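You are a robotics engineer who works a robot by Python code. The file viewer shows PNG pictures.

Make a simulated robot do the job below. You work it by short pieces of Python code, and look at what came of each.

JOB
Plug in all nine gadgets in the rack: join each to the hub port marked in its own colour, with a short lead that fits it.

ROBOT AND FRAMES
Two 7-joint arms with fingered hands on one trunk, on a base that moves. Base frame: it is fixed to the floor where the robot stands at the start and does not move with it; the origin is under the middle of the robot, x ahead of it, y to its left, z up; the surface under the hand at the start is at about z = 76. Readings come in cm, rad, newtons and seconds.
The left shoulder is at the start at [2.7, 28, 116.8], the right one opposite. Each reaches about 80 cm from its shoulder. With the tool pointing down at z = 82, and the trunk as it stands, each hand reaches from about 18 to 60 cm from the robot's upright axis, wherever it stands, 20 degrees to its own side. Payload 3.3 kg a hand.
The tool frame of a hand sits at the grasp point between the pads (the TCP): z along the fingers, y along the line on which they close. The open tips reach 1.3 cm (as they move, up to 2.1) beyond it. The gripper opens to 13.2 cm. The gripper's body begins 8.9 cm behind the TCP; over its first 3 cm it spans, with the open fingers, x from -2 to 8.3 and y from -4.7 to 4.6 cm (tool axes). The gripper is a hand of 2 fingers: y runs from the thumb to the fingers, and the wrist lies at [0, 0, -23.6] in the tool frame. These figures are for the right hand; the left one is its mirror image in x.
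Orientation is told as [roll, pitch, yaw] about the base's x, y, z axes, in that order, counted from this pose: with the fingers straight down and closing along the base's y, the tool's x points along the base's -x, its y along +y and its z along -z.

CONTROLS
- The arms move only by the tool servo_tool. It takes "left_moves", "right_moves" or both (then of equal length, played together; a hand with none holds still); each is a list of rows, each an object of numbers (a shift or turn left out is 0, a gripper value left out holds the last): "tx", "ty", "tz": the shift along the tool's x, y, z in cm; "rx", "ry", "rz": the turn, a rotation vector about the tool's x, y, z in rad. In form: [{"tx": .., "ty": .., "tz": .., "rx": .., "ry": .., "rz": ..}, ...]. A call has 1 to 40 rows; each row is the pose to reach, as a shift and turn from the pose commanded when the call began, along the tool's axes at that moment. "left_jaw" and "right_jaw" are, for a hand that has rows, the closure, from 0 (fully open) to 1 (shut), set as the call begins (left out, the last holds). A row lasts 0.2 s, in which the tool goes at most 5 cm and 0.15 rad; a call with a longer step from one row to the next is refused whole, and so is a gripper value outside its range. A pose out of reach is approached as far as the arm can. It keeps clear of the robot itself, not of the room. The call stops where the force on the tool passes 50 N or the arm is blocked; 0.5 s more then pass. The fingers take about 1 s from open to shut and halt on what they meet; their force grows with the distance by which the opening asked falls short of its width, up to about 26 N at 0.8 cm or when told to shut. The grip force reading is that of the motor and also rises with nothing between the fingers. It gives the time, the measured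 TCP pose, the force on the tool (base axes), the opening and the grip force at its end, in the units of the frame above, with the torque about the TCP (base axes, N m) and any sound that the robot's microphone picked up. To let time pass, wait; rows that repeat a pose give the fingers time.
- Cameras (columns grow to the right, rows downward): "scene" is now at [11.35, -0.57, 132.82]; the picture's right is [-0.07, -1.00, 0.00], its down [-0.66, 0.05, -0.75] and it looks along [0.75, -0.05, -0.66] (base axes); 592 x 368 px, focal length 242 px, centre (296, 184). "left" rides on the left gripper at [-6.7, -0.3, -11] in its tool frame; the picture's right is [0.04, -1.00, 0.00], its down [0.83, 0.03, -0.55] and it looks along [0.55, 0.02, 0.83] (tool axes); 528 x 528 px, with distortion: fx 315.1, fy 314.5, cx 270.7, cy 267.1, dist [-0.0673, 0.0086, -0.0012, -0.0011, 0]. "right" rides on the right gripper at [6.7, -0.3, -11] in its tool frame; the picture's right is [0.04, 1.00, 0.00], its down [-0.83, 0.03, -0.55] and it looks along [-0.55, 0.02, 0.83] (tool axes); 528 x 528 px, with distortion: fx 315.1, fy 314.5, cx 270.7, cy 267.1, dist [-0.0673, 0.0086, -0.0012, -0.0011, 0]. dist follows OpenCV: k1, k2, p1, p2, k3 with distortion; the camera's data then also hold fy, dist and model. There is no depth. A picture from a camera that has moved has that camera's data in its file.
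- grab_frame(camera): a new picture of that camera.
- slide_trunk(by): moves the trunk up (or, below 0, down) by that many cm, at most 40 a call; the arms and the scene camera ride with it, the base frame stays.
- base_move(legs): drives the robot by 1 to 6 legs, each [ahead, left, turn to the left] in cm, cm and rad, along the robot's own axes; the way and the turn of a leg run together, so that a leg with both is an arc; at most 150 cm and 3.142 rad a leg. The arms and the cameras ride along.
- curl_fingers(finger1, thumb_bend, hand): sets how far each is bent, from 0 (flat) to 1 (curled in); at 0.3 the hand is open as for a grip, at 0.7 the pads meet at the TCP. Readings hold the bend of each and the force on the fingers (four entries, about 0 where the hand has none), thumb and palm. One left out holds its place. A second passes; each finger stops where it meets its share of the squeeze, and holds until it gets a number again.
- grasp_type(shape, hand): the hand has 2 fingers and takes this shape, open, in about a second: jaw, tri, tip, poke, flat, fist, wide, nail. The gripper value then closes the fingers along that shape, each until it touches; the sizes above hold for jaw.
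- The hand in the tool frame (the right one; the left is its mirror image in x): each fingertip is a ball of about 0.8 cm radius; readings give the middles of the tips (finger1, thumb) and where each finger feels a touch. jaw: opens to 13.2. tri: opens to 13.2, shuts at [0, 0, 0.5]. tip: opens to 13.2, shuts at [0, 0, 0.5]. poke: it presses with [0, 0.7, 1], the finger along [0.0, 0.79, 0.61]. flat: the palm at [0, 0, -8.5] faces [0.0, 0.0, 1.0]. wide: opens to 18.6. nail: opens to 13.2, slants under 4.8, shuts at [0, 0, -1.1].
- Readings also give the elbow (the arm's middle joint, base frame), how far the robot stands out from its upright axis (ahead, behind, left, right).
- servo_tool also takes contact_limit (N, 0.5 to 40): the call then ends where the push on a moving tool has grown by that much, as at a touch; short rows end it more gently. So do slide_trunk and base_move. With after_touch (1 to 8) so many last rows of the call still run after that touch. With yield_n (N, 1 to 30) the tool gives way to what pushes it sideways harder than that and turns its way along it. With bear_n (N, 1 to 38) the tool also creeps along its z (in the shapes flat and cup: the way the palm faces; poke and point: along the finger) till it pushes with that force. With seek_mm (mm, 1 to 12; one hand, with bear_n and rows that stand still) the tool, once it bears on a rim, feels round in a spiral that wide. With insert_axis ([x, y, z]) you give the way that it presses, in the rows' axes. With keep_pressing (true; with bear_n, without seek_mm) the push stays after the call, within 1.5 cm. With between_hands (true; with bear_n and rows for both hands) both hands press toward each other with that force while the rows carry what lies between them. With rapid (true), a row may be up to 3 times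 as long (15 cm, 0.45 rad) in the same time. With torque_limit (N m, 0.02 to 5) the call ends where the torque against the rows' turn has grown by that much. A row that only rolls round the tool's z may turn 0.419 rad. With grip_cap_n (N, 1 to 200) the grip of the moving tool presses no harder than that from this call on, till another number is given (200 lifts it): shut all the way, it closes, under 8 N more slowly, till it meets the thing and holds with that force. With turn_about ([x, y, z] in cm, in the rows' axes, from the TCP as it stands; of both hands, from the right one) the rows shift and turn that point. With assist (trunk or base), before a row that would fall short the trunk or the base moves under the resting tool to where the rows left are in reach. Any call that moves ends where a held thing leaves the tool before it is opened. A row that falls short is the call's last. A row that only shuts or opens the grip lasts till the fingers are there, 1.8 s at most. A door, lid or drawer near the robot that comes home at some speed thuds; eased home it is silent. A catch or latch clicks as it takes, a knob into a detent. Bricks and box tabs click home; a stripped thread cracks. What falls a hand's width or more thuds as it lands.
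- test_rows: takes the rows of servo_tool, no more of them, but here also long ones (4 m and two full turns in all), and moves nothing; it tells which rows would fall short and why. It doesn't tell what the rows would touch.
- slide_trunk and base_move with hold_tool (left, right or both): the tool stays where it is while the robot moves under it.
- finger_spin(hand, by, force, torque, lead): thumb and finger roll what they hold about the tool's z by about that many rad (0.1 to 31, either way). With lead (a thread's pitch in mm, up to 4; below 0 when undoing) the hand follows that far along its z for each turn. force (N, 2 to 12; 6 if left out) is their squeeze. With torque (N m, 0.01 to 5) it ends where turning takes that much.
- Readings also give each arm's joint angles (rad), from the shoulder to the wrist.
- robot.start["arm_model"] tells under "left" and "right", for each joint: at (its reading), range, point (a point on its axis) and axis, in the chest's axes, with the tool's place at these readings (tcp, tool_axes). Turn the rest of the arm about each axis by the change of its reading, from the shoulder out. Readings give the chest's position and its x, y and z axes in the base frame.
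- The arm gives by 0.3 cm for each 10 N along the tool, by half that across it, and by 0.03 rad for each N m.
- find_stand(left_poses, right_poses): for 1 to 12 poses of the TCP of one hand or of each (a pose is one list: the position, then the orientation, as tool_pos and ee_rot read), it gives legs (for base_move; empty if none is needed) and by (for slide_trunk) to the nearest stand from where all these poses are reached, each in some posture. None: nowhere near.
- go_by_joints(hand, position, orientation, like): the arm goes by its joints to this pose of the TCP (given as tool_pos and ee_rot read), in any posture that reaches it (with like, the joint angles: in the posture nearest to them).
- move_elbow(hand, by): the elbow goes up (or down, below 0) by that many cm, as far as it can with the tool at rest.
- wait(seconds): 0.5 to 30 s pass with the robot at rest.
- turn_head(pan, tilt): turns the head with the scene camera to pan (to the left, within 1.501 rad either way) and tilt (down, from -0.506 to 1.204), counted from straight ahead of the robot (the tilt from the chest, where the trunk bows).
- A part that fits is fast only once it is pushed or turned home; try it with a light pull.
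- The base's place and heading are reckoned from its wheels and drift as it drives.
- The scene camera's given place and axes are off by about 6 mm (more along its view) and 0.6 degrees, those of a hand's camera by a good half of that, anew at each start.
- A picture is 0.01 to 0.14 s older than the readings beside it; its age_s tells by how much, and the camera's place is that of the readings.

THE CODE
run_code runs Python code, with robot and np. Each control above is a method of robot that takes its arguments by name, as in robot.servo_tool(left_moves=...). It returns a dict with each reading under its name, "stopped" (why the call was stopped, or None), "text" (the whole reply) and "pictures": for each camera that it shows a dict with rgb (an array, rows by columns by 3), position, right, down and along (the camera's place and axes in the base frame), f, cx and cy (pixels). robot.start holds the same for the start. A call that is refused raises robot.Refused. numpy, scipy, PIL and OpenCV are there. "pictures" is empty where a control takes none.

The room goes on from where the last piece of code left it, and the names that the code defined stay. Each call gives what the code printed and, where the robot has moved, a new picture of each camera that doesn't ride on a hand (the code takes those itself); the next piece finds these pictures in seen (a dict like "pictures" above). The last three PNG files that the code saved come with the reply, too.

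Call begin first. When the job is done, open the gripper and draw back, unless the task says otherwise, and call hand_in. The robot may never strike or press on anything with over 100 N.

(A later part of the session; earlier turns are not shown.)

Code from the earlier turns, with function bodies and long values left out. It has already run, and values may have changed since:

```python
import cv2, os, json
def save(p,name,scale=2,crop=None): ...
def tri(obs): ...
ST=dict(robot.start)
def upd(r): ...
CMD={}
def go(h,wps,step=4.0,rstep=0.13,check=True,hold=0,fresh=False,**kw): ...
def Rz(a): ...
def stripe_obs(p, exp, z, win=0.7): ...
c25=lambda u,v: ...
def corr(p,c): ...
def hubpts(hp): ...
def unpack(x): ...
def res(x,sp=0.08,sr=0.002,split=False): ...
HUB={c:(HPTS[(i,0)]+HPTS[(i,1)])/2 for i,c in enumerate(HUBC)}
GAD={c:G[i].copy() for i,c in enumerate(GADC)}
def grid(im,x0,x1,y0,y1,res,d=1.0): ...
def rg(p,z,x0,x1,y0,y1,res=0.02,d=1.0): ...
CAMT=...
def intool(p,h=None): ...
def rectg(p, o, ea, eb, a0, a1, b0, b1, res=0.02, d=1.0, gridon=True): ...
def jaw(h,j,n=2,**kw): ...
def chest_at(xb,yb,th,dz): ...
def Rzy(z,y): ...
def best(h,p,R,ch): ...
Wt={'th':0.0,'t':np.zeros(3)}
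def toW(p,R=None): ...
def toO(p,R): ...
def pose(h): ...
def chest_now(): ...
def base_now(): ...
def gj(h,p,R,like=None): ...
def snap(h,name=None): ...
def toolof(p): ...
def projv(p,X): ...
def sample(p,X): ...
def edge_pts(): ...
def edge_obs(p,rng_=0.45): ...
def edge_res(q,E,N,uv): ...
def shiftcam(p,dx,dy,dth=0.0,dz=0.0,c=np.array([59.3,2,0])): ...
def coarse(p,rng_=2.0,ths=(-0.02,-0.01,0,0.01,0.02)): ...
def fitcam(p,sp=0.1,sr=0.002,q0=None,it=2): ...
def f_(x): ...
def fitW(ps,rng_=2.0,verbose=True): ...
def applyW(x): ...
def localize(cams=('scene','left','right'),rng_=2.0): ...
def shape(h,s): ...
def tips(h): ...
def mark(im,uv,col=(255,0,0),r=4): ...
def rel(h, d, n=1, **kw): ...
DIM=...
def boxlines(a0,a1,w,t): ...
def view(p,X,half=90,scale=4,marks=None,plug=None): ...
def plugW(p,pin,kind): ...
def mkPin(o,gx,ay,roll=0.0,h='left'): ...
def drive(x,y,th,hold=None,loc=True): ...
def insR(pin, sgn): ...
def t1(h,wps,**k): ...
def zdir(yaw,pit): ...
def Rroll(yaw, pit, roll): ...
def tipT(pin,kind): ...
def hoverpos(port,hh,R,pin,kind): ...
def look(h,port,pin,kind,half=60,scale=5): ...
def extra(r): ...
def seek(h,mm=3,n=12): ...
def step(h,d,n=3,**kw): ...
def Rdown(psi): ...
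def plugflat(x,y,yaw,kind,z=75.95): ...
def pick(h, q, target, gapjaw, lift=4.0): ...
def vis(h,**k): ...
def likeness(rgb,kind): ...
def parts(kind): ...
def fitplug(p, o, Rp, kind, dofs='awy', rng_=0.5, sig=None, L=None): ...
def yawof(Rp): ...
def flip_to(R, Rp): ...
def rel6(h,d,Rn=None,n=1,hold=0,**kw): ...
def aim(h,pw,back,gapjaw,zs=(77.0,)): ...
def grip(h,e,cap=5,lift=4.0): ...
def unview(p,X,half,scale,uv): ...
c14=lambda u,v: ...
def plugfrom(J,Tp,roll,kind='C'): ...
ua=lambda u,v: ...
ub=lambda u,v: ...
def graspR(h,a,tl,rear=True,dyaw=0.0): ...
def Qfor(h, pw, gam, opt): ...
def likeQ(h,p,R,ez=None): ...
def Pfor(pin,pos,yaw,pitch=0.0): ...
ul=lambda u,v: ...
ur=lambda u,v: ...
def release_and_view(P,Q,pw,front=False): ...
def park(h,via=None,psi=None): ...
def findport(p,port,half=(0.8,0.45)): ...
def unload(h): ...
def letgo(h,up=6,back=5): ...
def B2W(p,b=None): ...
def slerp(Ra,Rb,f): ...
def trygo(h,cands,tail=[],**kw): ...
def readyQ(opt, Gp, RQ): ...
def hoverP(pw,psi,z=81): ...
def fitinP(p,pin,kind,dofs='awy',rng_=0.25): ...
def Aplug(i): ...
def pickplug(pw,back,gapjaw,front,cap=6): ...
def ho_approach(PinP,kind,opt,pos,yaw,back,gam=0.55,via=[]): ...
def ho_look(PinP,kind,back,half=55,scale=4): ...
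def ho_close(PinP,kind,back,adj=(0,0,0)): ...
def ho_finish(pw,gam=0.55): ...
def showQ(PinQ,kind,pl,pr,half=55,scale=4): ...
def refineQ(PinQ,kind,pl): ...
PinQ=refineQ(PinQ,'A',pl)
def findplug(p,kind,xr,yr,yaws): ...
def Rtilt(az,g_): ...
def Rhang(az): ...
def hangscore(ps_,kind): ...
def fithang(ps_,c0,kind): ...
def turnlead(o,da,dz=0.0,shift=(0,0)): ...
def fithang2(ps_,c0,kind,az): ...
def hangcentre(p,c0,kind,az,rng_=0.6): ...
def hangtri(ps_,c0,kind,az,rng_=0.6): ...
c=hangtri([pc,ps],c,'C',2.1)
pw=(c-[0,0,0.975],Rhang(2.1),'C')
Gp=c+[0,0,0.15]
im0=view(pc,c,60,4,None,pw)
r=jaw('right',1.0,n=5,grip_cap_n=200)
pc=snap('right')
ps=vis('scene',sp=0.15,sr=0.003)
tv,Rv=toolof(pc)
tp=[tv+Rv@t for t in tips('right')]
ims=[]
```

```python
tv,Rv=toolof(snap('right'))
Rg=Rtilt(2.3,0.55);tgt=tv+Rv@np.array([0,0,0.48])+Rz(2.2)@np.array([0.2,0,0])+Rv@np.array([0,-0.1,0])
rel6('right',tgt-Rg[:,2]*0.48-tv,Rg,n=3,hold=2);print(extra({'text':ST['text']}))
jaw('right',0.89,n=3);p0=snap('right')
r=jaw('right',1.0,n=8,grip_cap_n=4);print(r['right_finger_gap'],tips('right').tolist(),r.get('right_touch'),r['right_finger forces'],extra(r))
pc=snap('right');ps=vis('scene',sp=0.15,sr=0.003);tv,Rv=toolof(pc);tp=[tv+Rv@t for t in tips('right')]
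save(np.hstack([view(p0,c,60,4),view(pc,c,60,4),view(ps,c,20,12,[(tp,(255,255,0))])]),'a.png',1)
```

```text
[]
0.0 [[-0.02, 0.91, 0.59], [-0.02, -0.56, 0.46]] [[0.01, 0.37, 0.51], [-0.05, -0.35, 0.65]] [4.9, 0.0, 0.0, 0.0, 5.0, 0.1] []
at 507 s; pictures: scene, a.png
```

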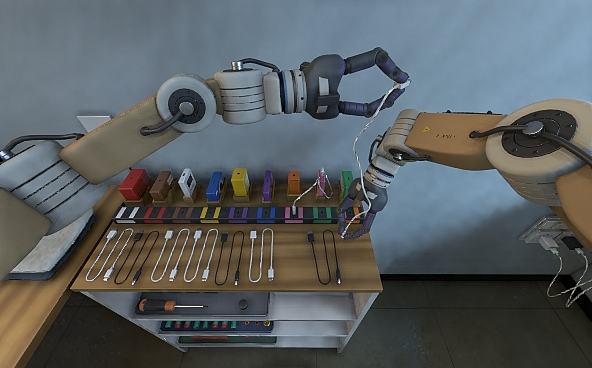

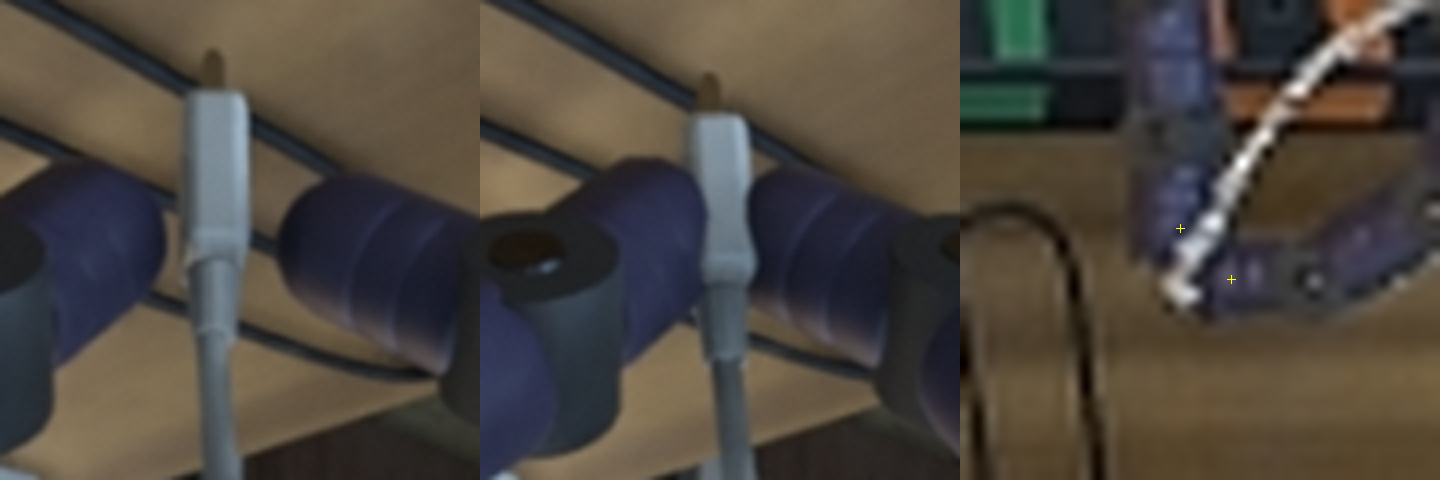

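```python
r=jaw('right',1.0,n=5,grip_cap_n=200);print(r['right_finger_gap'],tips('right').tolist(),r.get('right_touch'),r['right_finger forces'],extra(r))
p0=snap('right');im0=view(p0,toolof(p0)[0]-[0,0,0.5],60,4)
def carry():
    th=base_now()[2]
    pR,RR=pose('right');az=np.arctan2(RR[1,2],RR[0,2])
    assert trygo('right',[[(pR+[0,0,6],RR),(B2W([44,-9,91]),Rtilt(th+1.2,0.55))]],step=2,rstep=0.1)
    Rl=Rzy(zdir(th-0.85,0),[0,0,-1]);pL,RLm=pose('left');Rm=Rroll(th-0.85,1.0,0)
    assert trygo('left',[[(B2W([48,0,106]),Rl),(B2W([48,9,98]),Rm)],[(B2W([48,9,98]),Rm)]],step=2,rstep=0.1)
carry()
drive(7,HUB['green'][1]-10,0)
for h in('left','right'):print(ST[h+'_finger_gap'],ST[h+'_gripper_force'])
save(im0,'a.png',1);save(view(snap('scene'),B2W([47,0,90]),90,4),'b.png',1)
```

```text
0.0 [[0.06, 0.71, 0.53], [0.04, -0.51, 0.5]] [[0.02, 0.43, 0.53], [0.03, -0.28, 0.51]] [24.3, 0.1, 0.1, 0.0, 24.3, 0.1] []
W corr [ 0.169 -0.406 -0.002] [('scene', 223), ('left', 76), ('right', 73)]
base [  6.918 -31.404  -0.006]
0.48 25.7
0.0 25.7
at 519 s; pictures: scene, a.png, b.png
```

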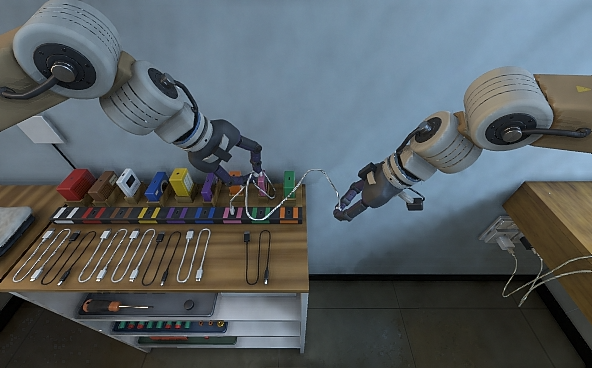

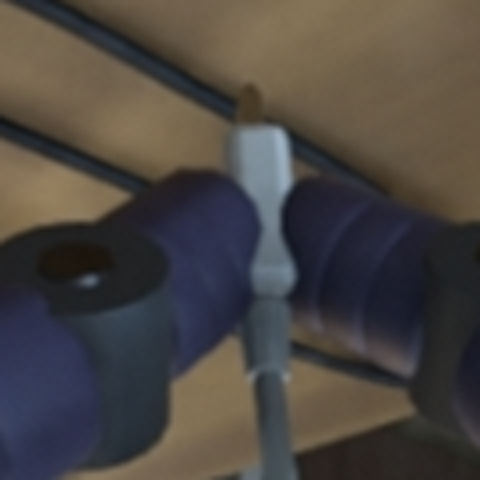

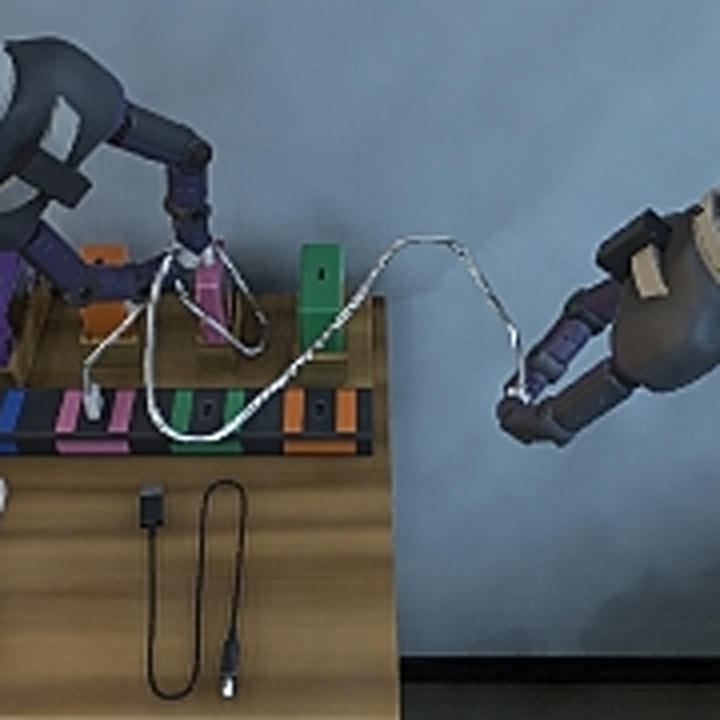

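```python
XB={'left':-0.15,'right':-0.05}
def tipW(q,pin,kind):
    pq=plugW(q,pin,kind);return pq[0]+pq[1][:,0]*DIM[kind]['l']
def to_hub(PinQ,kind,port):
    RI=insR(PinQ,-1);p0,R0_=pose('left');hp=lambda hh,dx=0:hoverpos(port,hh,RI,PinQ,kind)+[dx,0,0]
    tail=[(hp(-1.3),RI)]
    c=[[(hp(8,-5),RI),(hp(2.5,-3),RI),(hp(1.3),RI)],[(hp(9,-5),slerp(R0_,RI,0.5)),(hp(3.5,-3),RI),(hp(1.3),RI)],[(hp(10,-4)+[0,5,0],RI),(hp(3,-3),RI),(hp(1.3),RI)]]
    assert trygo('left',c,tail=tail,step=2,rstep=0.1)
def align_hub(h,PinQ,kind,port):
    PinQ=refineQ(PinQ,kind,snap(h))
    for hh in(0.9,0.45):
        q=vis(h);RI=insR(PinQ,-1 if h=='left' else 1);tv,Rv=toolof(q)
        rel6(h,hoverpos(port,hh,RI,PinQ,kind)+[XB[h],0,0]-tv,RI,n=2,hold=2,contact_limit=3)
    d,im,q=look(h,port,PinQ,kind,50,4);return PinQ,d,im
def heard(r): return any('snap' in e or 'click' in e for e in extra(r))
def qstep(h,d,n=3):
    R=pose(h)[1];t=R.T@np.array(d,float);row=dict(tx=float(t[0]),ty=float(t[1]),tz=float(t[2]))
    r=upd(robot.servo_tool(**{h+'_moves':[row]*n}));CMD.pop(h,None);F=Rz(Wt['th'])@np.array(r[h+'_mean force'])
    print('[z %.2f F %.1f %.1f %.1f%s]'%(pose(h)[0][2],*F,' '+str(extra(r)) if extra(r) else ''),end=' ');return r,F
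def push(h,fmax,fafter=None,dz=0.18,nmax=16):
    sn=False;F=np.zeros(3)
    for i in range(nmax):
        lat=np.where(np.abs(F[:2])>1.5,np.clip(F[:2]*0.035,-0.1,0.1),0)
        r,F=qstep(h,[lat[0],lat[1],-dz])
        sn=sn or heard(r)
        if r['stopped'] or F[2]>((fafter or fmax) if sn else fmax): break
    print();return sn
assert trygo('right',[[(B2W([44,-5,90]),Rtilt(1.2,0.55))]])
port=HUB['green'];to_hub(PinQ,'A',port)
PinQ,d,im=align_hub('left',PinQ,'A',port)
ims=[im]
if np.linalg.norm(d[:2]-[XB['left'],0])<0.22:
    push('left',6);d,im,q=look('left',port,PinQ,'A',50,4);ims.append(im)
save(np.hstack(ims),'a.png',1)
```

```text
refine dy 0.02 slope 0.00 a [-0.522 -0.034  0.852]
tip-port [-0.174 -0.074  0.496] axis [ 0.001 -0.006 -1.   ] fit (76, 0.15371348808044416)
[z 81.27 F -0.0 0.0 -0.3] [z 81.29 F 0.1 0.7 0.9] [z 81.14 F 0.3 0.8 1.8] [z 80.99 F -0.1 0.8 3.7] [z 80.88 F 0.0 1.6 6.7] 
tip-port [-0.173 -0.023 -0.175] axis [ 0.004 -0.006 -1.   ] fit (72, 0.10581241479331957)
at 533 s; pictures: scene, a.png
```

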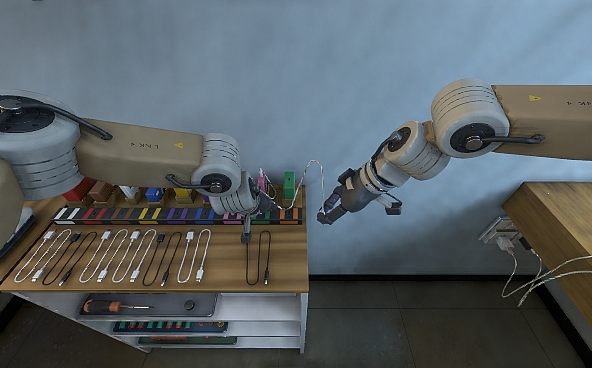

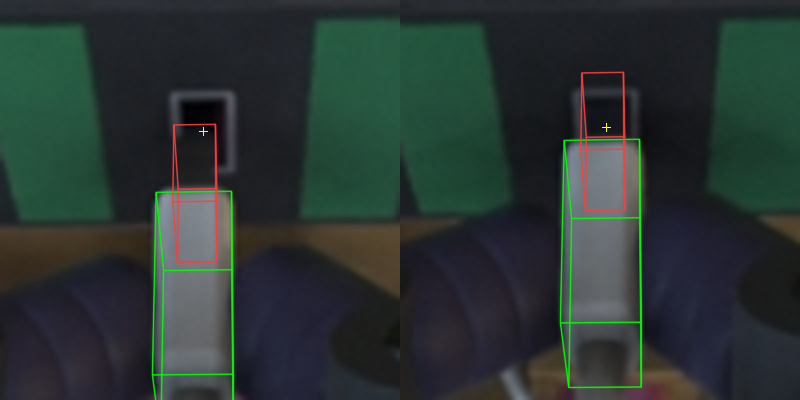

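```python
sn=push('left',22,16);d,im,q=look('left',port,PinQ,'A',50,4);ims=[im]
if sn:
    letgo('left',up=4,back=7);ims.append(view(snap('left'),port,50,4))
save(np.hstack(ims),'a.png',1)
```

```text
[z 80.79 F -0.6 0.4 8.0] [z 80.85 F -0.9 0.8 9.8] [z 80.77 F -0.7 0.2 11.4] [z 80.48 F -0.2 0.7 9.8 ['heard: snap']] [z 80.37 F -1.0 0.6 10.1] [z 80.32 F 0.4 0.9 14.5] [z 80.26 F 0.0 1.4 17.4] 
tip-port [-0.125 -0.013 -0.889] axis [ 0.008 -0.009 -1.   ] fit (54, 0.09949653142292839)
step [0.  0.  0.8] pos [ 59.02  -20.842  80.22 ] F [1.42, 1.22, 2.94] M [0.0, 0.04, 0.0] [] 
step [0.    0.    0.147] pos [ 59.03  -20.842  80.25 ] F [-0.04, 0.88, -0.63] M [0.01, -0.02, 0.0] [] 
left t 545.2 pos [55.39, -20.14, 90.47] rot [0.048, 0.549, -3.11] F [0.2, -0.3, -0.5] gap 2.41 gf 0.0 stop None
at 545 s; pictures: scene, a.png
```

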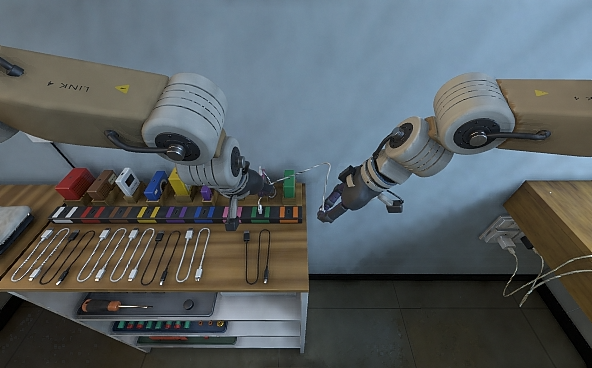

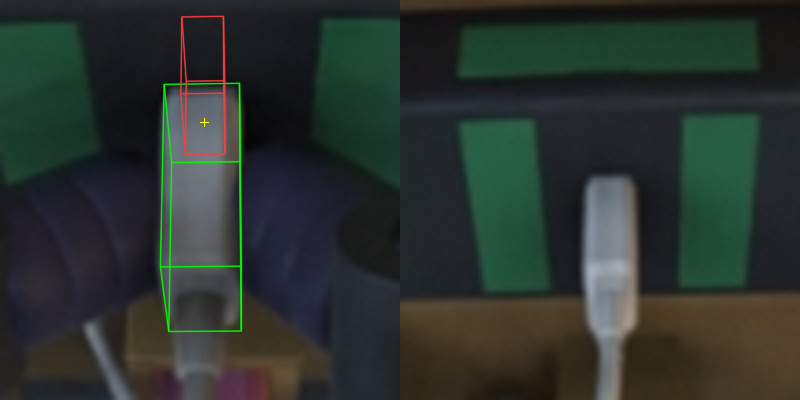

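```python
def sideview(az=0.6,dist=20.5):
    th=base_now()[2]
    assert trygo('right',[[(B2W([46,-8,90]),Rtilt(th+az,0.55))]],step=2,rstep=0.1)
    pR,RR=pose('right');c=pR+RR@np.array([0.6,0,1.3])
    Rv=Rtilt(th+az-np.pi/2,0.95)@Rz(np.pi);d=Rv@(np.array([0,0,0.5])-CAMT['left'][0]);d/=np.linalg.norm(d)
    T=c-d*dist-Rv@CAMT['left'][0]
    jaw('left',0.6);p0,R0_=pose('left');mid=B2W([42,10,96])
    assert trygo('left',[[(mid,slerp(R0_,Rv,0.5)),(T,Rv)],[(mid+[0,4,2],Rv),(T,Rv)]])
    return snap('left'),snap('right')
pl,pr=sideview()
def showside(pl,pr,pin=None,kind='C'):
    tv,Rv=toolof(pr);a=rectg(pl,tv+Rv@np.array([0,0.2,0]),Rv[:,0],Rv[:,2],-2.5,2.5,-2,3,0.01,0.5)
    if pin is not None:
        d=DIM[kind]
        for a0,a1,w,col in((-d['L'],0,d['W'],(0,255,0)),(0,d['l'],d['w'],(255,60,60)),(-d['L']-0.78,-d['L'],0.45,(0,255,255))):
            P_=np.array([pin[0]+pin[1][:,0]*x+pin[1][:,1]*y for x,y in((a0,-w/2),(a1,-w/2),(a1,w/2),(a0,w/2))])
            cv2.polylines(a,[np.round(np.c_[(P_[:,0]+2.5)/0.01,(P_[:,2]+2)/0.01]).astype(np.int32)],True,col,1,cv2.LINE_AA)
    return np.hstack([a[:500,:500],view(pr,tv+Rv@np.array([0.3,0,0.8]),50,5,None,None if pin is None else plugW(pr,pin,kind))])
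PinR=mkPin([0.7,0.05,1.6],0.55,0,h='right')
save(showside(pl,pr,PinR),'a.png',1)
```

```text
at 552 s; pictures: scene, a.png
```

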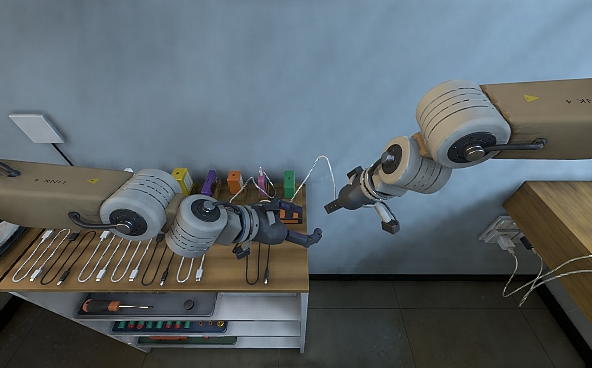

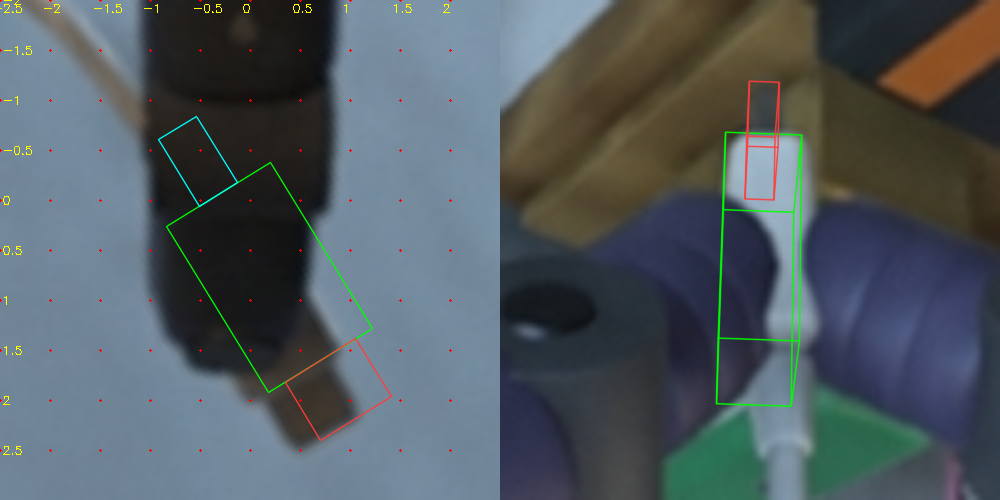

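```python
PinR=mkPin([0.62,0.12,1.72],0.53,-0.07,h='right');im0=showside(pl,pr,PinR)
def parkL():
    p0,R0_=pose('left');th=base_now()[2];Rv=Rtilt(th-0.5,0.6)@Rz(np.pi)
    assert trygo('left',[[(p0-R0_[:,2]*5+[0,0,3],R0_),(B2W([44,22,101]),Rv)],[(p0-R0_[:,2]*3+[0,0,3],R0_),(B2W([46,20,100]),R0_)]])
def to_gadget(h,pin,kind,port,az=0.0,zt=94.5):
    RI=Rz(az)@insR(pin,-1 if h=='left' else 1);p0,R0_=pose(h);hp=lambda hh,dx=0:hoverpos(port,hh,RI,pin,kind)+[dx,0,0]
    top=hp(0);top[2]=zt;s=np.array([p0[0],p0[1],max(p0[2],zt)])
    c=[[(s,R0_),(top+[-3,0,0],RI),(hp(4),RI),(hp(1.6),RI)],[(s+[3,0,0],slerp(R0_,RI,0.5)),(top,RI),(hp(1.6),RI)]]
    assert trygo(h,c,tail=[(hp(-1.2),RI)],step=2,rstep=0.1)
def align_gadget(h,pin,kind,port,az=0.0):
    RI=Rz(az)@insR(pin,-1 if h=='left' else 1);ims=[]
    for hh in(1.0,0.45):
        q=snap(h);Xp,sz=findport(q,port);tv,Rv=toolof(q);print('port',Xp-port,sz)
        im=view(q,Xp+[0,0,0.7],50,4,[(Xp,(255,255,0))],plugW(q,pin,kind))
        assert np.linalg.norm(Xp-port)<0.6
        rel6(h,hoverpos(Xp,hh,RI,pin,kind)+[XB[h],0,0]-tv,RI,n=2,hold=2,contact_limit=3)
    q=snap(h);print('tip-port',tipW(q,pin,kind)-Xp)
    return Xp,np.hstack([im,view(q,Xp+[0,0,0.7],50,4)])
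parkL()
drive(7,GAD['green'][1]+10,0,hold='right')
port=GAD['green'];to_gadget('right',PinR,'C',port)
Xp,im=align_gadget('right',PinR,'C',port)
save(im0,'a.png',1);save(im,'b.png',1.3)
```

```text
W corr [ 0.002  0.124 -0.001] [('scene', 232), ('left', 148), ('right', 129)]
base [  6.827 -18.103   0.002]
port [ 0.14  -0.369  0.148] (np.float64(2.2), np.float64(0.8))
port [-0.153  0.116 -0.16 ] (np.float64(0.58), np.float64(0.34))
tip-port [-0.024 -0.249  0.488]
at 564 s; pictures: scene, a.png, b.png
```

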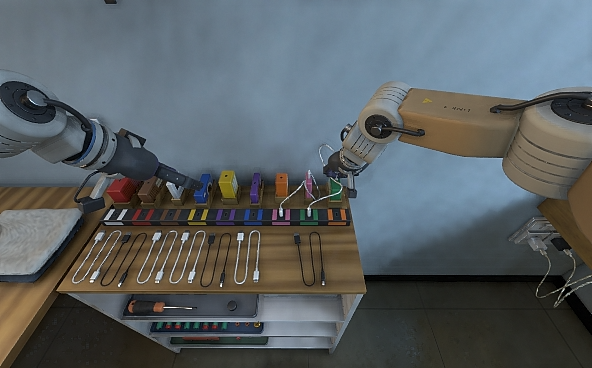

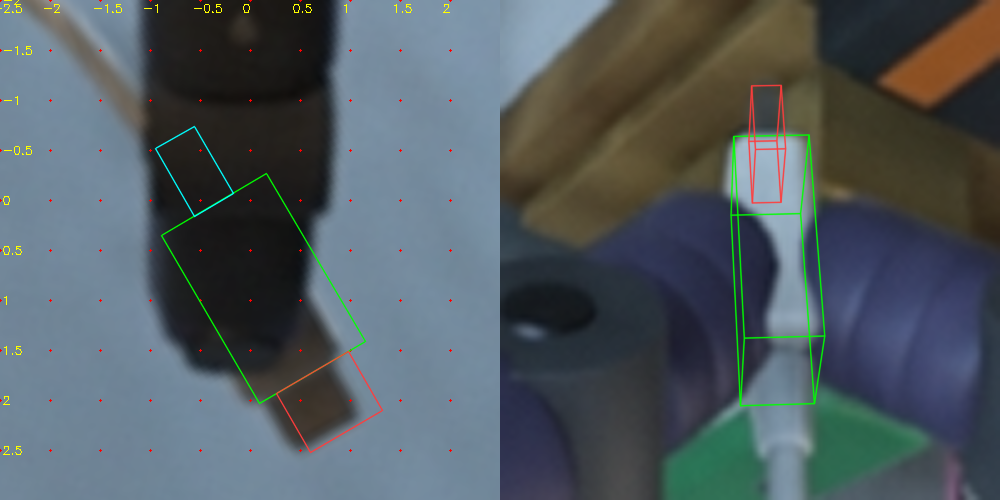

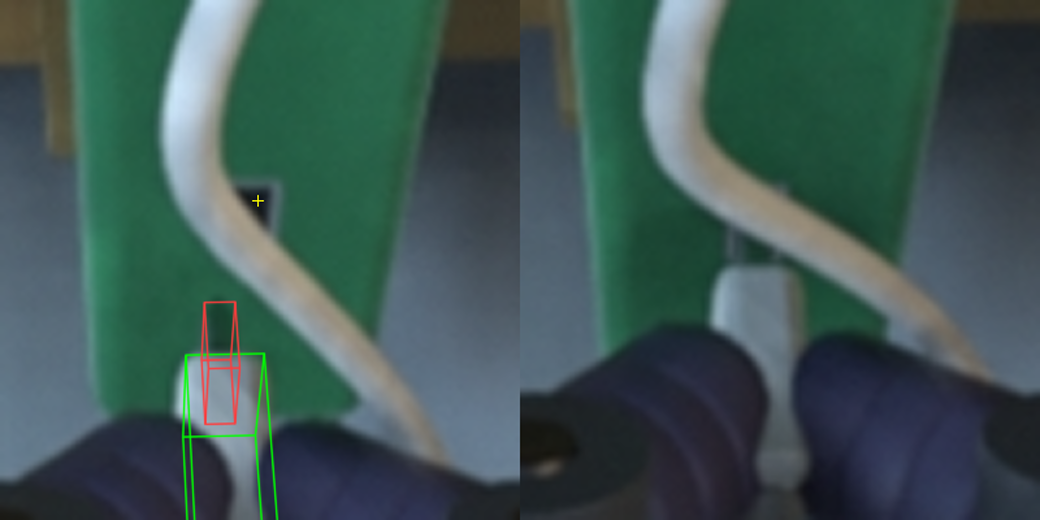

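```python
q=snap('right');save(q,'a.png',1.3)
qstep('right',[0.08,0,0]);sn=push('right',6);q=snap('right');print('tip-port',tipW(q,PinR,'C')-port)
save(view(q,port+[0,0,0.5],45,6),'b.png',1)
```

```text
[z 86.45 F 0.1 0.1 -0.3] [z 86.30 F -0.1 0.1 0.1] [z 86.21 F 0.0 -0.1 0.3] [z 86.18 F -0.1 -0.8 3.2] [z 86.15 F -0.1 -1.5 5.5] [z 86.11 F 0.2 -0.9 8.8] 
tip-port [-0.144  0.002  0.035]
at 568 s; pictures: scene, a.png, b.png
```

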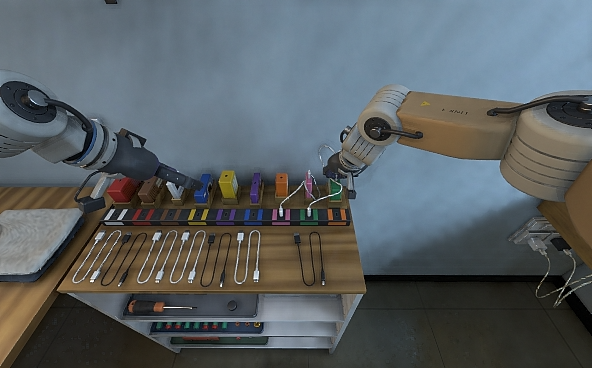

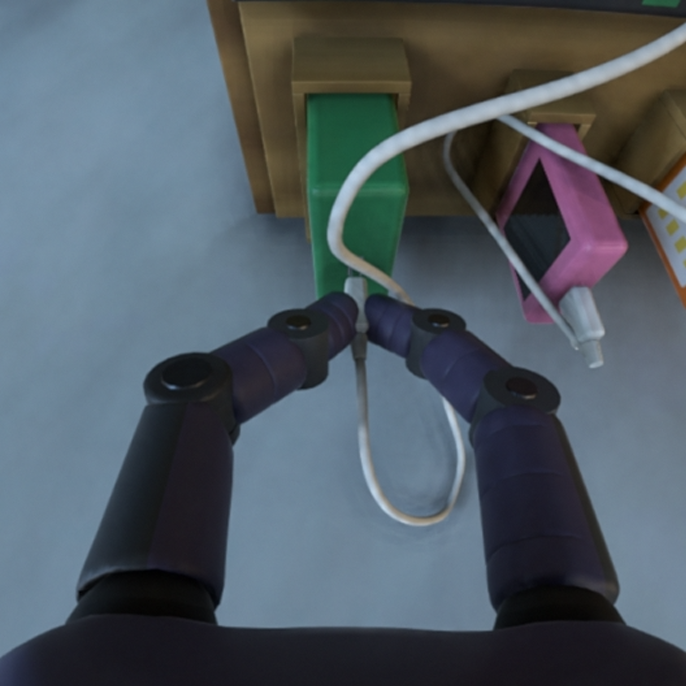

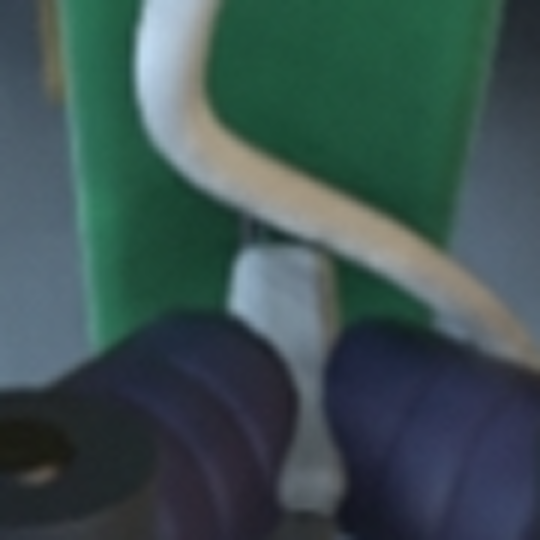

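```python
qstep('right',[0,0,0.35]);print()
r=seek('right',3,15)
q=snap('right');print('tip-port',tipW(q,PinR,'C')-port)
save(view(q,port+[0,0,0.5],45,6),'b.png',1)
```

```text
[z 86.16 F -0.1 0.3 4.3] 
right t 574.9 pos [67.13, -28.24, 85.51] rot [0.079, -0.541, -0.037] F [-1.3, 0.2, 2.7] gap 0.0 gf 26.0 stop stopped in row 5 (right hand): it sank and bears again, or is held from two sides; the commanded pose is now the measured one
['the right tool went since the first touch: [0.14, 0.06, -0.61]', 'heard: snap', 'stopped in row 5 (right hand): it sank and bears again, or is held from two sides; the commanded pose is now the measured one'] [-0.13, -0.28, 6.32] [-0.01, 0.04, -0.01]
tip-port [ 0.099  0.081 -0.573]
at 575 s; pictures: scene, b.png
```

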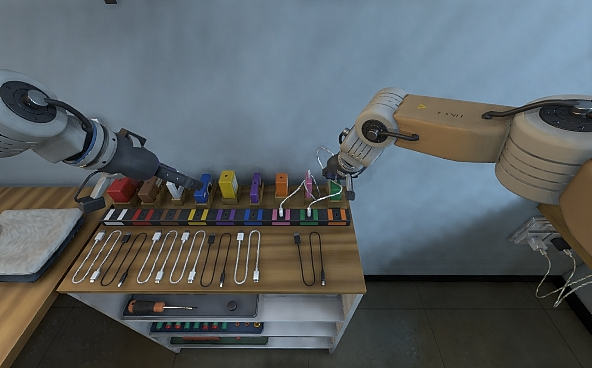

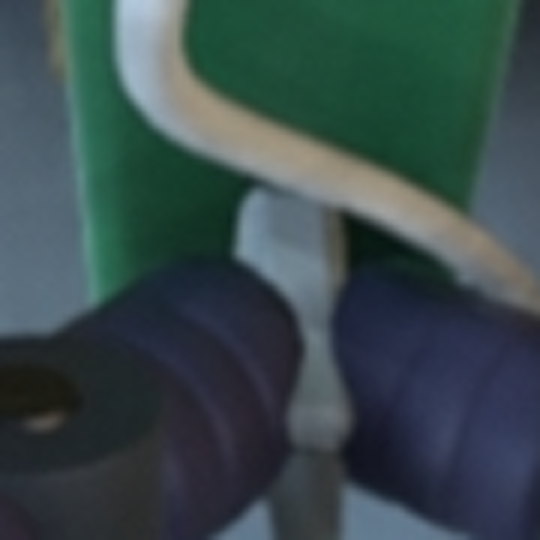

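```python
push('right',13);letgo('right',up=5,back=7)
q=snap('right');save(q,'a.png',1.3);save(view(snap('scene'),[62,-24,84],45,8),'b.png',1)
```

```text
[z 85.49 F -1.9 -0.6 5.0] [z 85.47 F -1.0 -0.5 7.5] [z 85.42 F -0.6 -0.8 11.1] [z 85.39 F -1.1 -1.8 15.6] 
step [0.    0.    0.779] pos [ 66.92  -28.843  85.53 ] F [0.41, -0.07, 2.94] M [-0.02, -0.02, 0.0] [] 
step [0.    0.    0.147] pos [ 66.909 -28.873  85.59 ] F [0.51, -0.46, -0.38] M [0.01, -0.01, -0.03] [] 
right t 585.6 pos [63.61, -28.74, 96.59] rot [0.077, -0.538, -0.038] F [-0.3, 0.4, -0.2] gap 2.45 gf 0.1 stop None
at 586 s; pictures: scene, a.png, b.png
```

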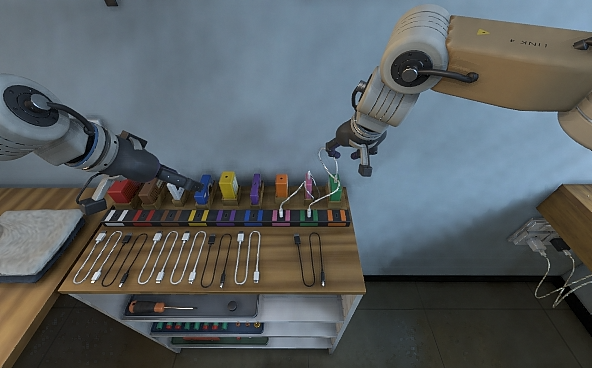

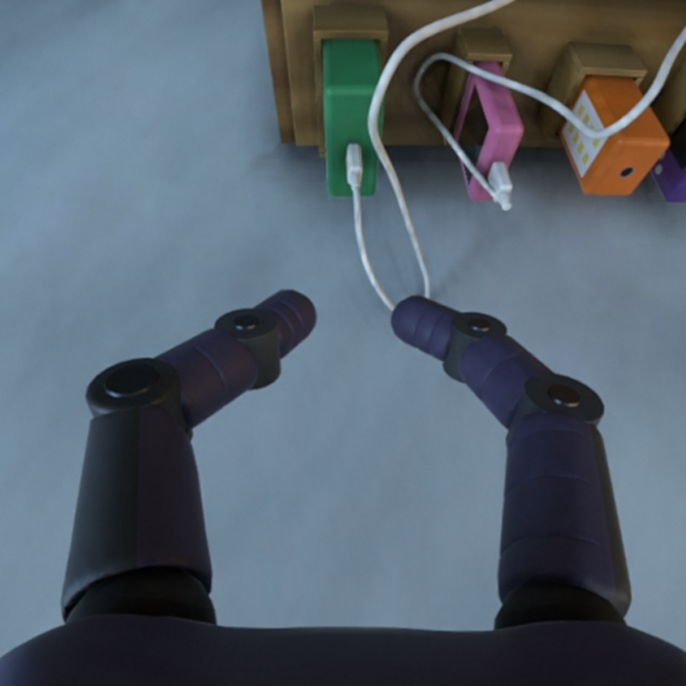

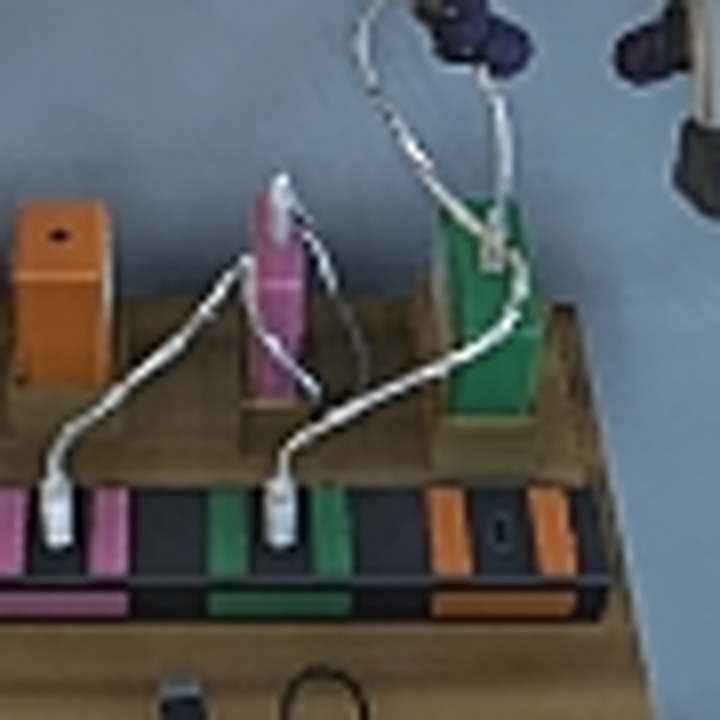

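```python
def parkR():
    p0,R0_=pose('right');th=base_now()[2]
    assert trygo('right',[[(B2W([45,-20,98]),Rdown(th))],[(B2W([48,-16,99]),R0_),(B2W([45,-20,98]),Rdown(th))]])
def stageA(i,stand):
    drive(*stand)
    shape('right','nail');jaw('right',0.82)
    pw=Aplug(i);kind=pw[2];hoverP(pw,yawof(pw[1]))
    p=snap('right');pw=findplug(p,kind,(pw[0][0]-1.5,pw[0][0]+1.5),(pw[0][1]-1.5,pw[0][1]+1.5),yawof(pw[1])+np.arange(-0.3,0.31,0.1))
    PinP,im=pickplug(pw,0.62,0.82,False)
    return (PinP[0]+[-0.05,0,0],PinP[1]),kind,im
def stageH(PinP,kind):
    pw,im=ho_approach(PinP,kind,2,B2W([46.5,-11,88.5]),base_now()[2]-0.3,1.35,via=[(pose('right')[0]+[-0.5,0,5],pose('right')[1])])
    ok,pw=ho_close(PinP,kind,1.35)
    if not ok: return None,im
    PinQ,pl,pr=ho_finish(pw);PinQ=refineQ(PinQ,kind,pl)
    return PinQ,showQ(PinQ,kind,pl,pr)
parkR()
PinP,kind,im=stageA(8,(7,-7,0));save(im,'a.png',1)
```

```text
W corr [0.112 0.171 0.002] [('scene', 232), ('left', 183), ('right', 117)]
base [ 7.28  -7.706  0.003]
find score 37.3 of 38.5 [ 53.838 -17.743  76.34 ] 0.15
aim err [-0.14  -0.054] z 76.83 yaw err 0.007
touch z 75.74 gap 1.22 [[-0.06, 0.73, -1.11], [0.02, -1.05, -1.01]] [4.8, 0.0, 0.0, 0.0, 6.2, 0.1] []
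lifted gap 1.17 tips [[-0.05, 1.27, -1.14], [-0.03, -1.49, -1.1]] [[-0.04, 0.77, -1.13], [0.02, -0.79, -1.12]] [4.4, 0.0, 0.1, 0.1, 4.3, 0.0] []
in P [-0.631 -0.031 -0.67 ] yaw 3.1388091574475965
at 607 s; pictures: scene, a.png
```

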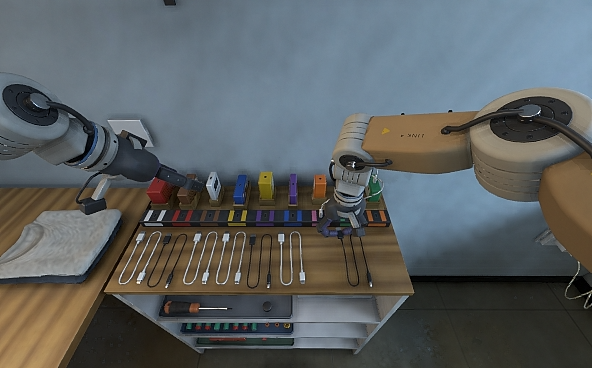

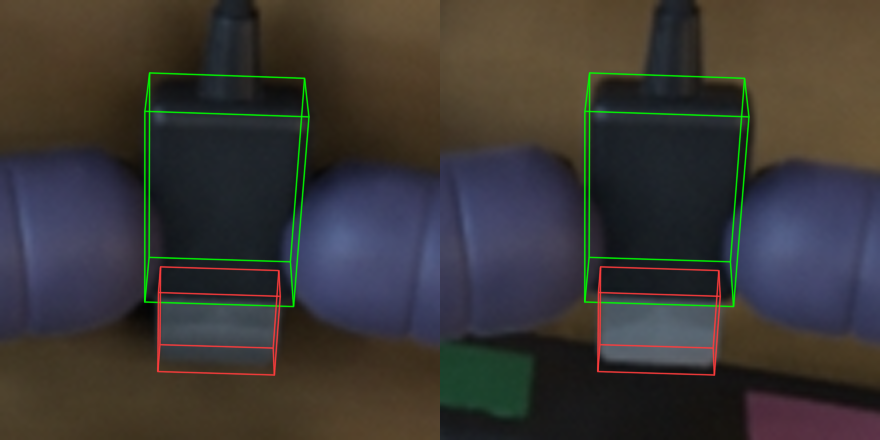

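```python
DIM['Ab']=dict(DIM['A'])
def release_and_view(P,Q,pw):
    jaw(P,0.75,n=4)
    r=jaw(Q,1.0,n=5,grip_cap_n=200);print(Q,'gap',r[Q+'_finger_gap'],tips(Q).tolist(),r.get(Q+'_touch'),r[Q+'_finger forces'],extra(r))
    av=pw[1][:,0];tv=pw[1][:,2];pP,RPm=pose(P)
    go(P,[(pP+av*2.6,RPm),(pw[0]+av*3.2+tv*2,RPm),(pw[0]+av*5.2+tv*4.0,RPm)],step=2,hold=2,fresh=True,check=False)
    return snap(Q),snap(P)
def stageH(PinP,kind):
    pw,im=ho_approach(PinP,kind,2,B2W([45.5,-11,89.5]),base_now()[2]-0.3,1.35,via=[(pose('right')[0]+[-1.0,0,5],pose('right')[1])])
    ok,pw=ho_close(PinP,kind,1.35)
    if not ok: return None,im
    PinQ,pl,pr=ho_finish(pw);PinQ=refineQ(PinQ,kind,pl)
    return PinQ,showQ(PinQ,kind,pl,pr)
PinP=(PinP[0]+[0.07,0,0],PinP[1])
PinQ,im=stageH(PinP,kind);save(im,'a.png',1)
```

```text
grip pt rel plug [-1.26  -0.022 -0.019]
Q gap 0.49 touch [[0.01, 0.54, 0.48], [-0.01, -0.28, 0.45]] [8.2, 0.0, 0.1, 0.0, 8.6, 0.0] F [0.31, 0.11, 0.45] P gap 1.09
left gap 0.47 [[-0.04, 1.0, 0.37], [0.0, -0.63, 0.38]] [[0.01, 0.53, 0.32], [-0.02, -0.19, 0.34]] [22.9, 0.1, 0.0, 0.1, 22.8, 0.0] []
PinQ [-0.688  0.069  1.55 ] gam 0.551 ay 0.003
refine dy -0.07 slope -0.05 a [-0.523 -0.047  0.851]
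at 631 s; pictures: scene, a.png
```

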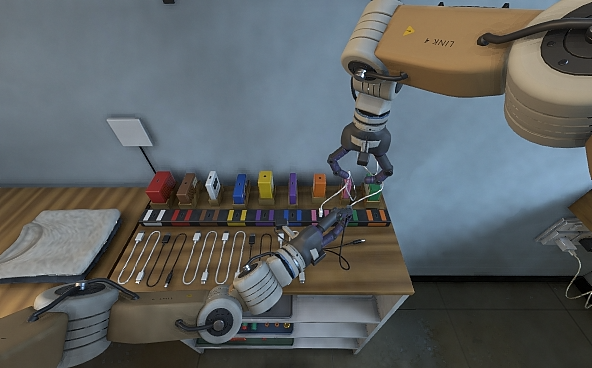

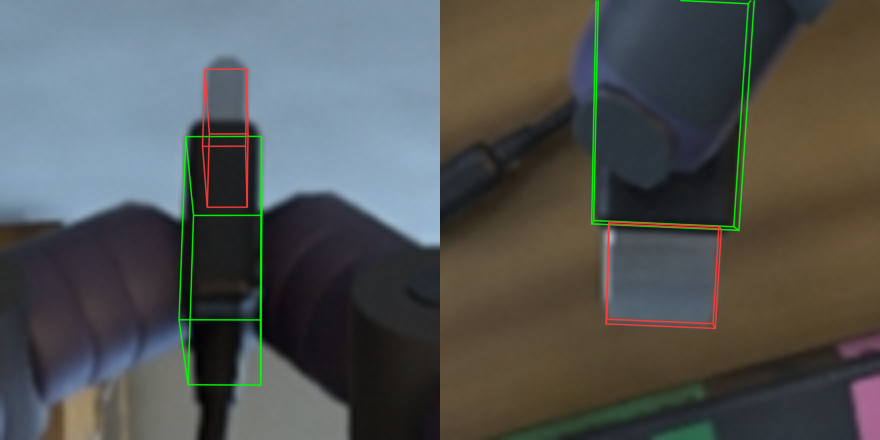

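```python
PinQ=(PinQ[0]+PinQ[1][:,0]*0.1,PinQ[1])
def dangle(zt=116):
    th=base_now()[2]
    pP,RPm=pose('right')
    assert trygo('right',[[(pP+Rz(th)@np.array([-2,-8,3]),RPm),(B2W([42,-26,94]),Rtilt(th+0.6,0.3))]])
    shape('right','tip');jaw('right',0.8)
    p_,R_=pose('left')
    assert trygo('left',[[(B2W([45,-12,98]),R_),(B2W([46,-12,108]),R_),(B2W([49,-12,zt]),R_)]],step=1.5)
    assert trygo('right',[[(B2W([41,-19,87]),Rtilt(th+1.0,0.55))]])
    upd(robot.wait(seconds=4))
    return snap('right'),vis('scene',sp=0.15,sr=0.003)
pc,ps=dangle()
X=B2W([44,-11,82])
save(np.hstack([cv2.resize(pc['rgb'],(660,660),interpolation=cv2.INTER_CUBIC),view(ps,X,55,6)]),'a.png',1)
```

```text
at 649 s; pictures: scene, a.png
```

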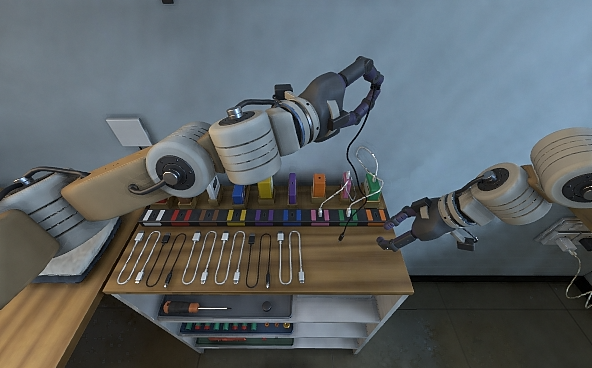

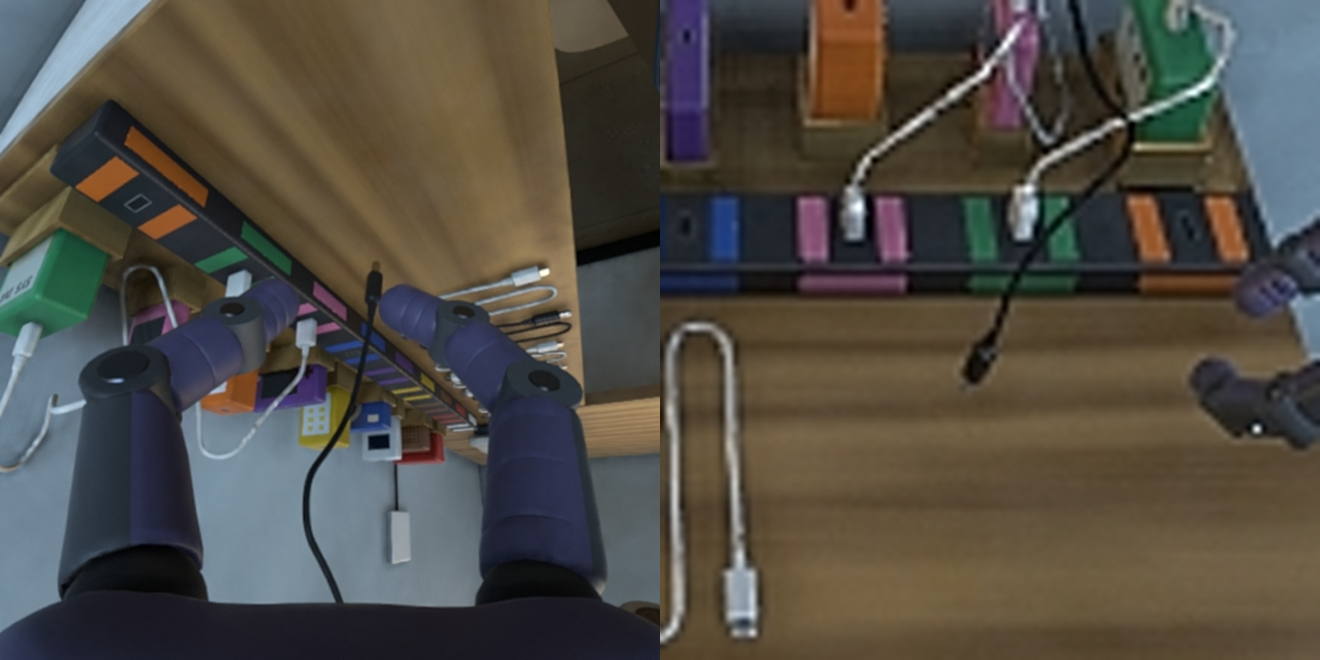

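```python
c,e=tri([(pc,(np.array([373,288])+.5)/1.25-.5),(ps,unview(ps,X,55,6,(980-660,362)))]);print(c,e)
def hangviews(c,kind,azs,az0=0.0,back=4.0):
    th=base_now()[2];P_=[]
    for az in azs:
        Rg=Rtilt(th+az,0.55);T=c-Rg[:,2]*1.5-Rz(th+az)@np.array([back,0,0])
        assert trygo('right',[[(T,Rg)]],step=2.5)
        P_.append(vis('right'))
    return P_
P_=hangviews(c,'B',(1.6,0.5))
c=hangtri(P_,c,'B',0)
pw=(c-[0,0,DIM['B']['L']/2],Rhang(1.0),'B')
Rg=Rtilt(base_now()[2]+1.0,0.55)
assert trygo('right',[[(c-Rg[:,2]*0.48-Rz(1.0)@np.array([3.5,0,0]),Rg),(c-Rg[:,2]*0.48-Rz(1.0)@np.array([1.5,0,0]),Rg)]],step=1.5)
pc=vis('right');ps=vis('scene',sp=0.15,sr=0.003)
save(np.hstack([view(p,c,40,4.5,None,pw) for p in P_+[pc]]+[view(ps,c,18,10,None,pw)]),'a.png',1)
```

```text
[ 51.058 -17.992  80.487] [array([ 0.7, -0.6]), array([ 0. , -0.3])]
centre [ 51.16 -18.15  80.62] [array([ 0.1, -0.4]), array([0.1, 0.4])]
at 656 s; pictures: scene, a.png
```

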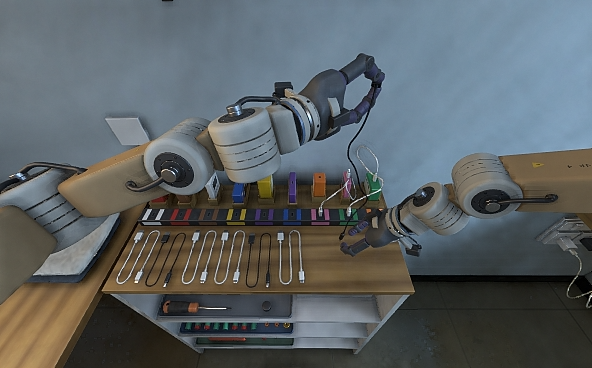

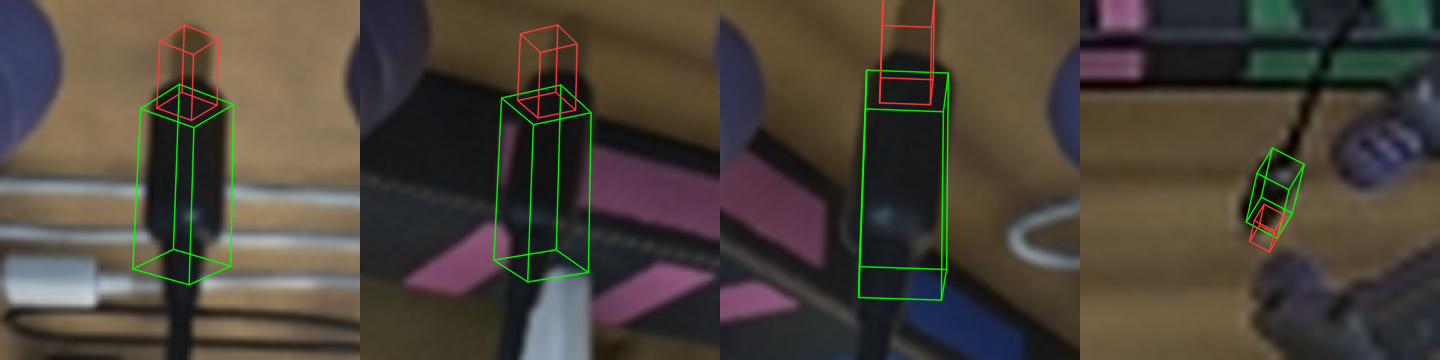

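```python
V=P_+[pc];U=lambda i,u,v:unview(V[i],c,40,4.5,(u-360*i,v))
F_,e1=tri([(V[0],U(0,186,90)),(V[1],U(1,567,86)),(V[2],U(2,917,68))]);B_,e2=tri([(V[0],U(0,184,232)),(V[1],U(1,533,228)),(V[2],U(2,888,232))])
print(F_,e1,B_,e2,np.linalg.norm(F_-B_));ax=(F_-B_)/np.linalg.norm(F_-B_);print(ax)
c2=(F_+B_)/2
Gp=c2-ax*0.15
tv,Rv=toolof(pc);rel('right',Gp-(tv+Rv@np.array([0,0,0.48])),n=3,hold=3)
jaw('right',0.87,n=2)
pc=vis('right');ps=vis('scene',sp=0.15,sr=0.003);tv,Rv=toolof(pc);print(Rv.T@(Gp-tv));tp=[tv+Rv@t for t in tips('right')]
save(np.hstack([view(pc,c2,50,4.8,[([F_,B_],(0,255,255))]),view(ps,c2,16,15,[(tp,(255,255,0)),(Gp,(0,255,255))])]),'a.png',1)
```

```text
[ 51.169 -17.867  79.131] [array([-0.2, -0.1]), array([-0.3, -0.5]), array([0.4, 0.7])] [ 51.165 -18.31   81.267] [array([-0.3, -1. ]), array([-0.5,  0.2]), array([1.2, 1. ])] 2.181896621212592
[ 0.002  0.203 -0.979]
[ 0.062 -0.1    0.524]
at 658 s; pictures: scene, a.png
```

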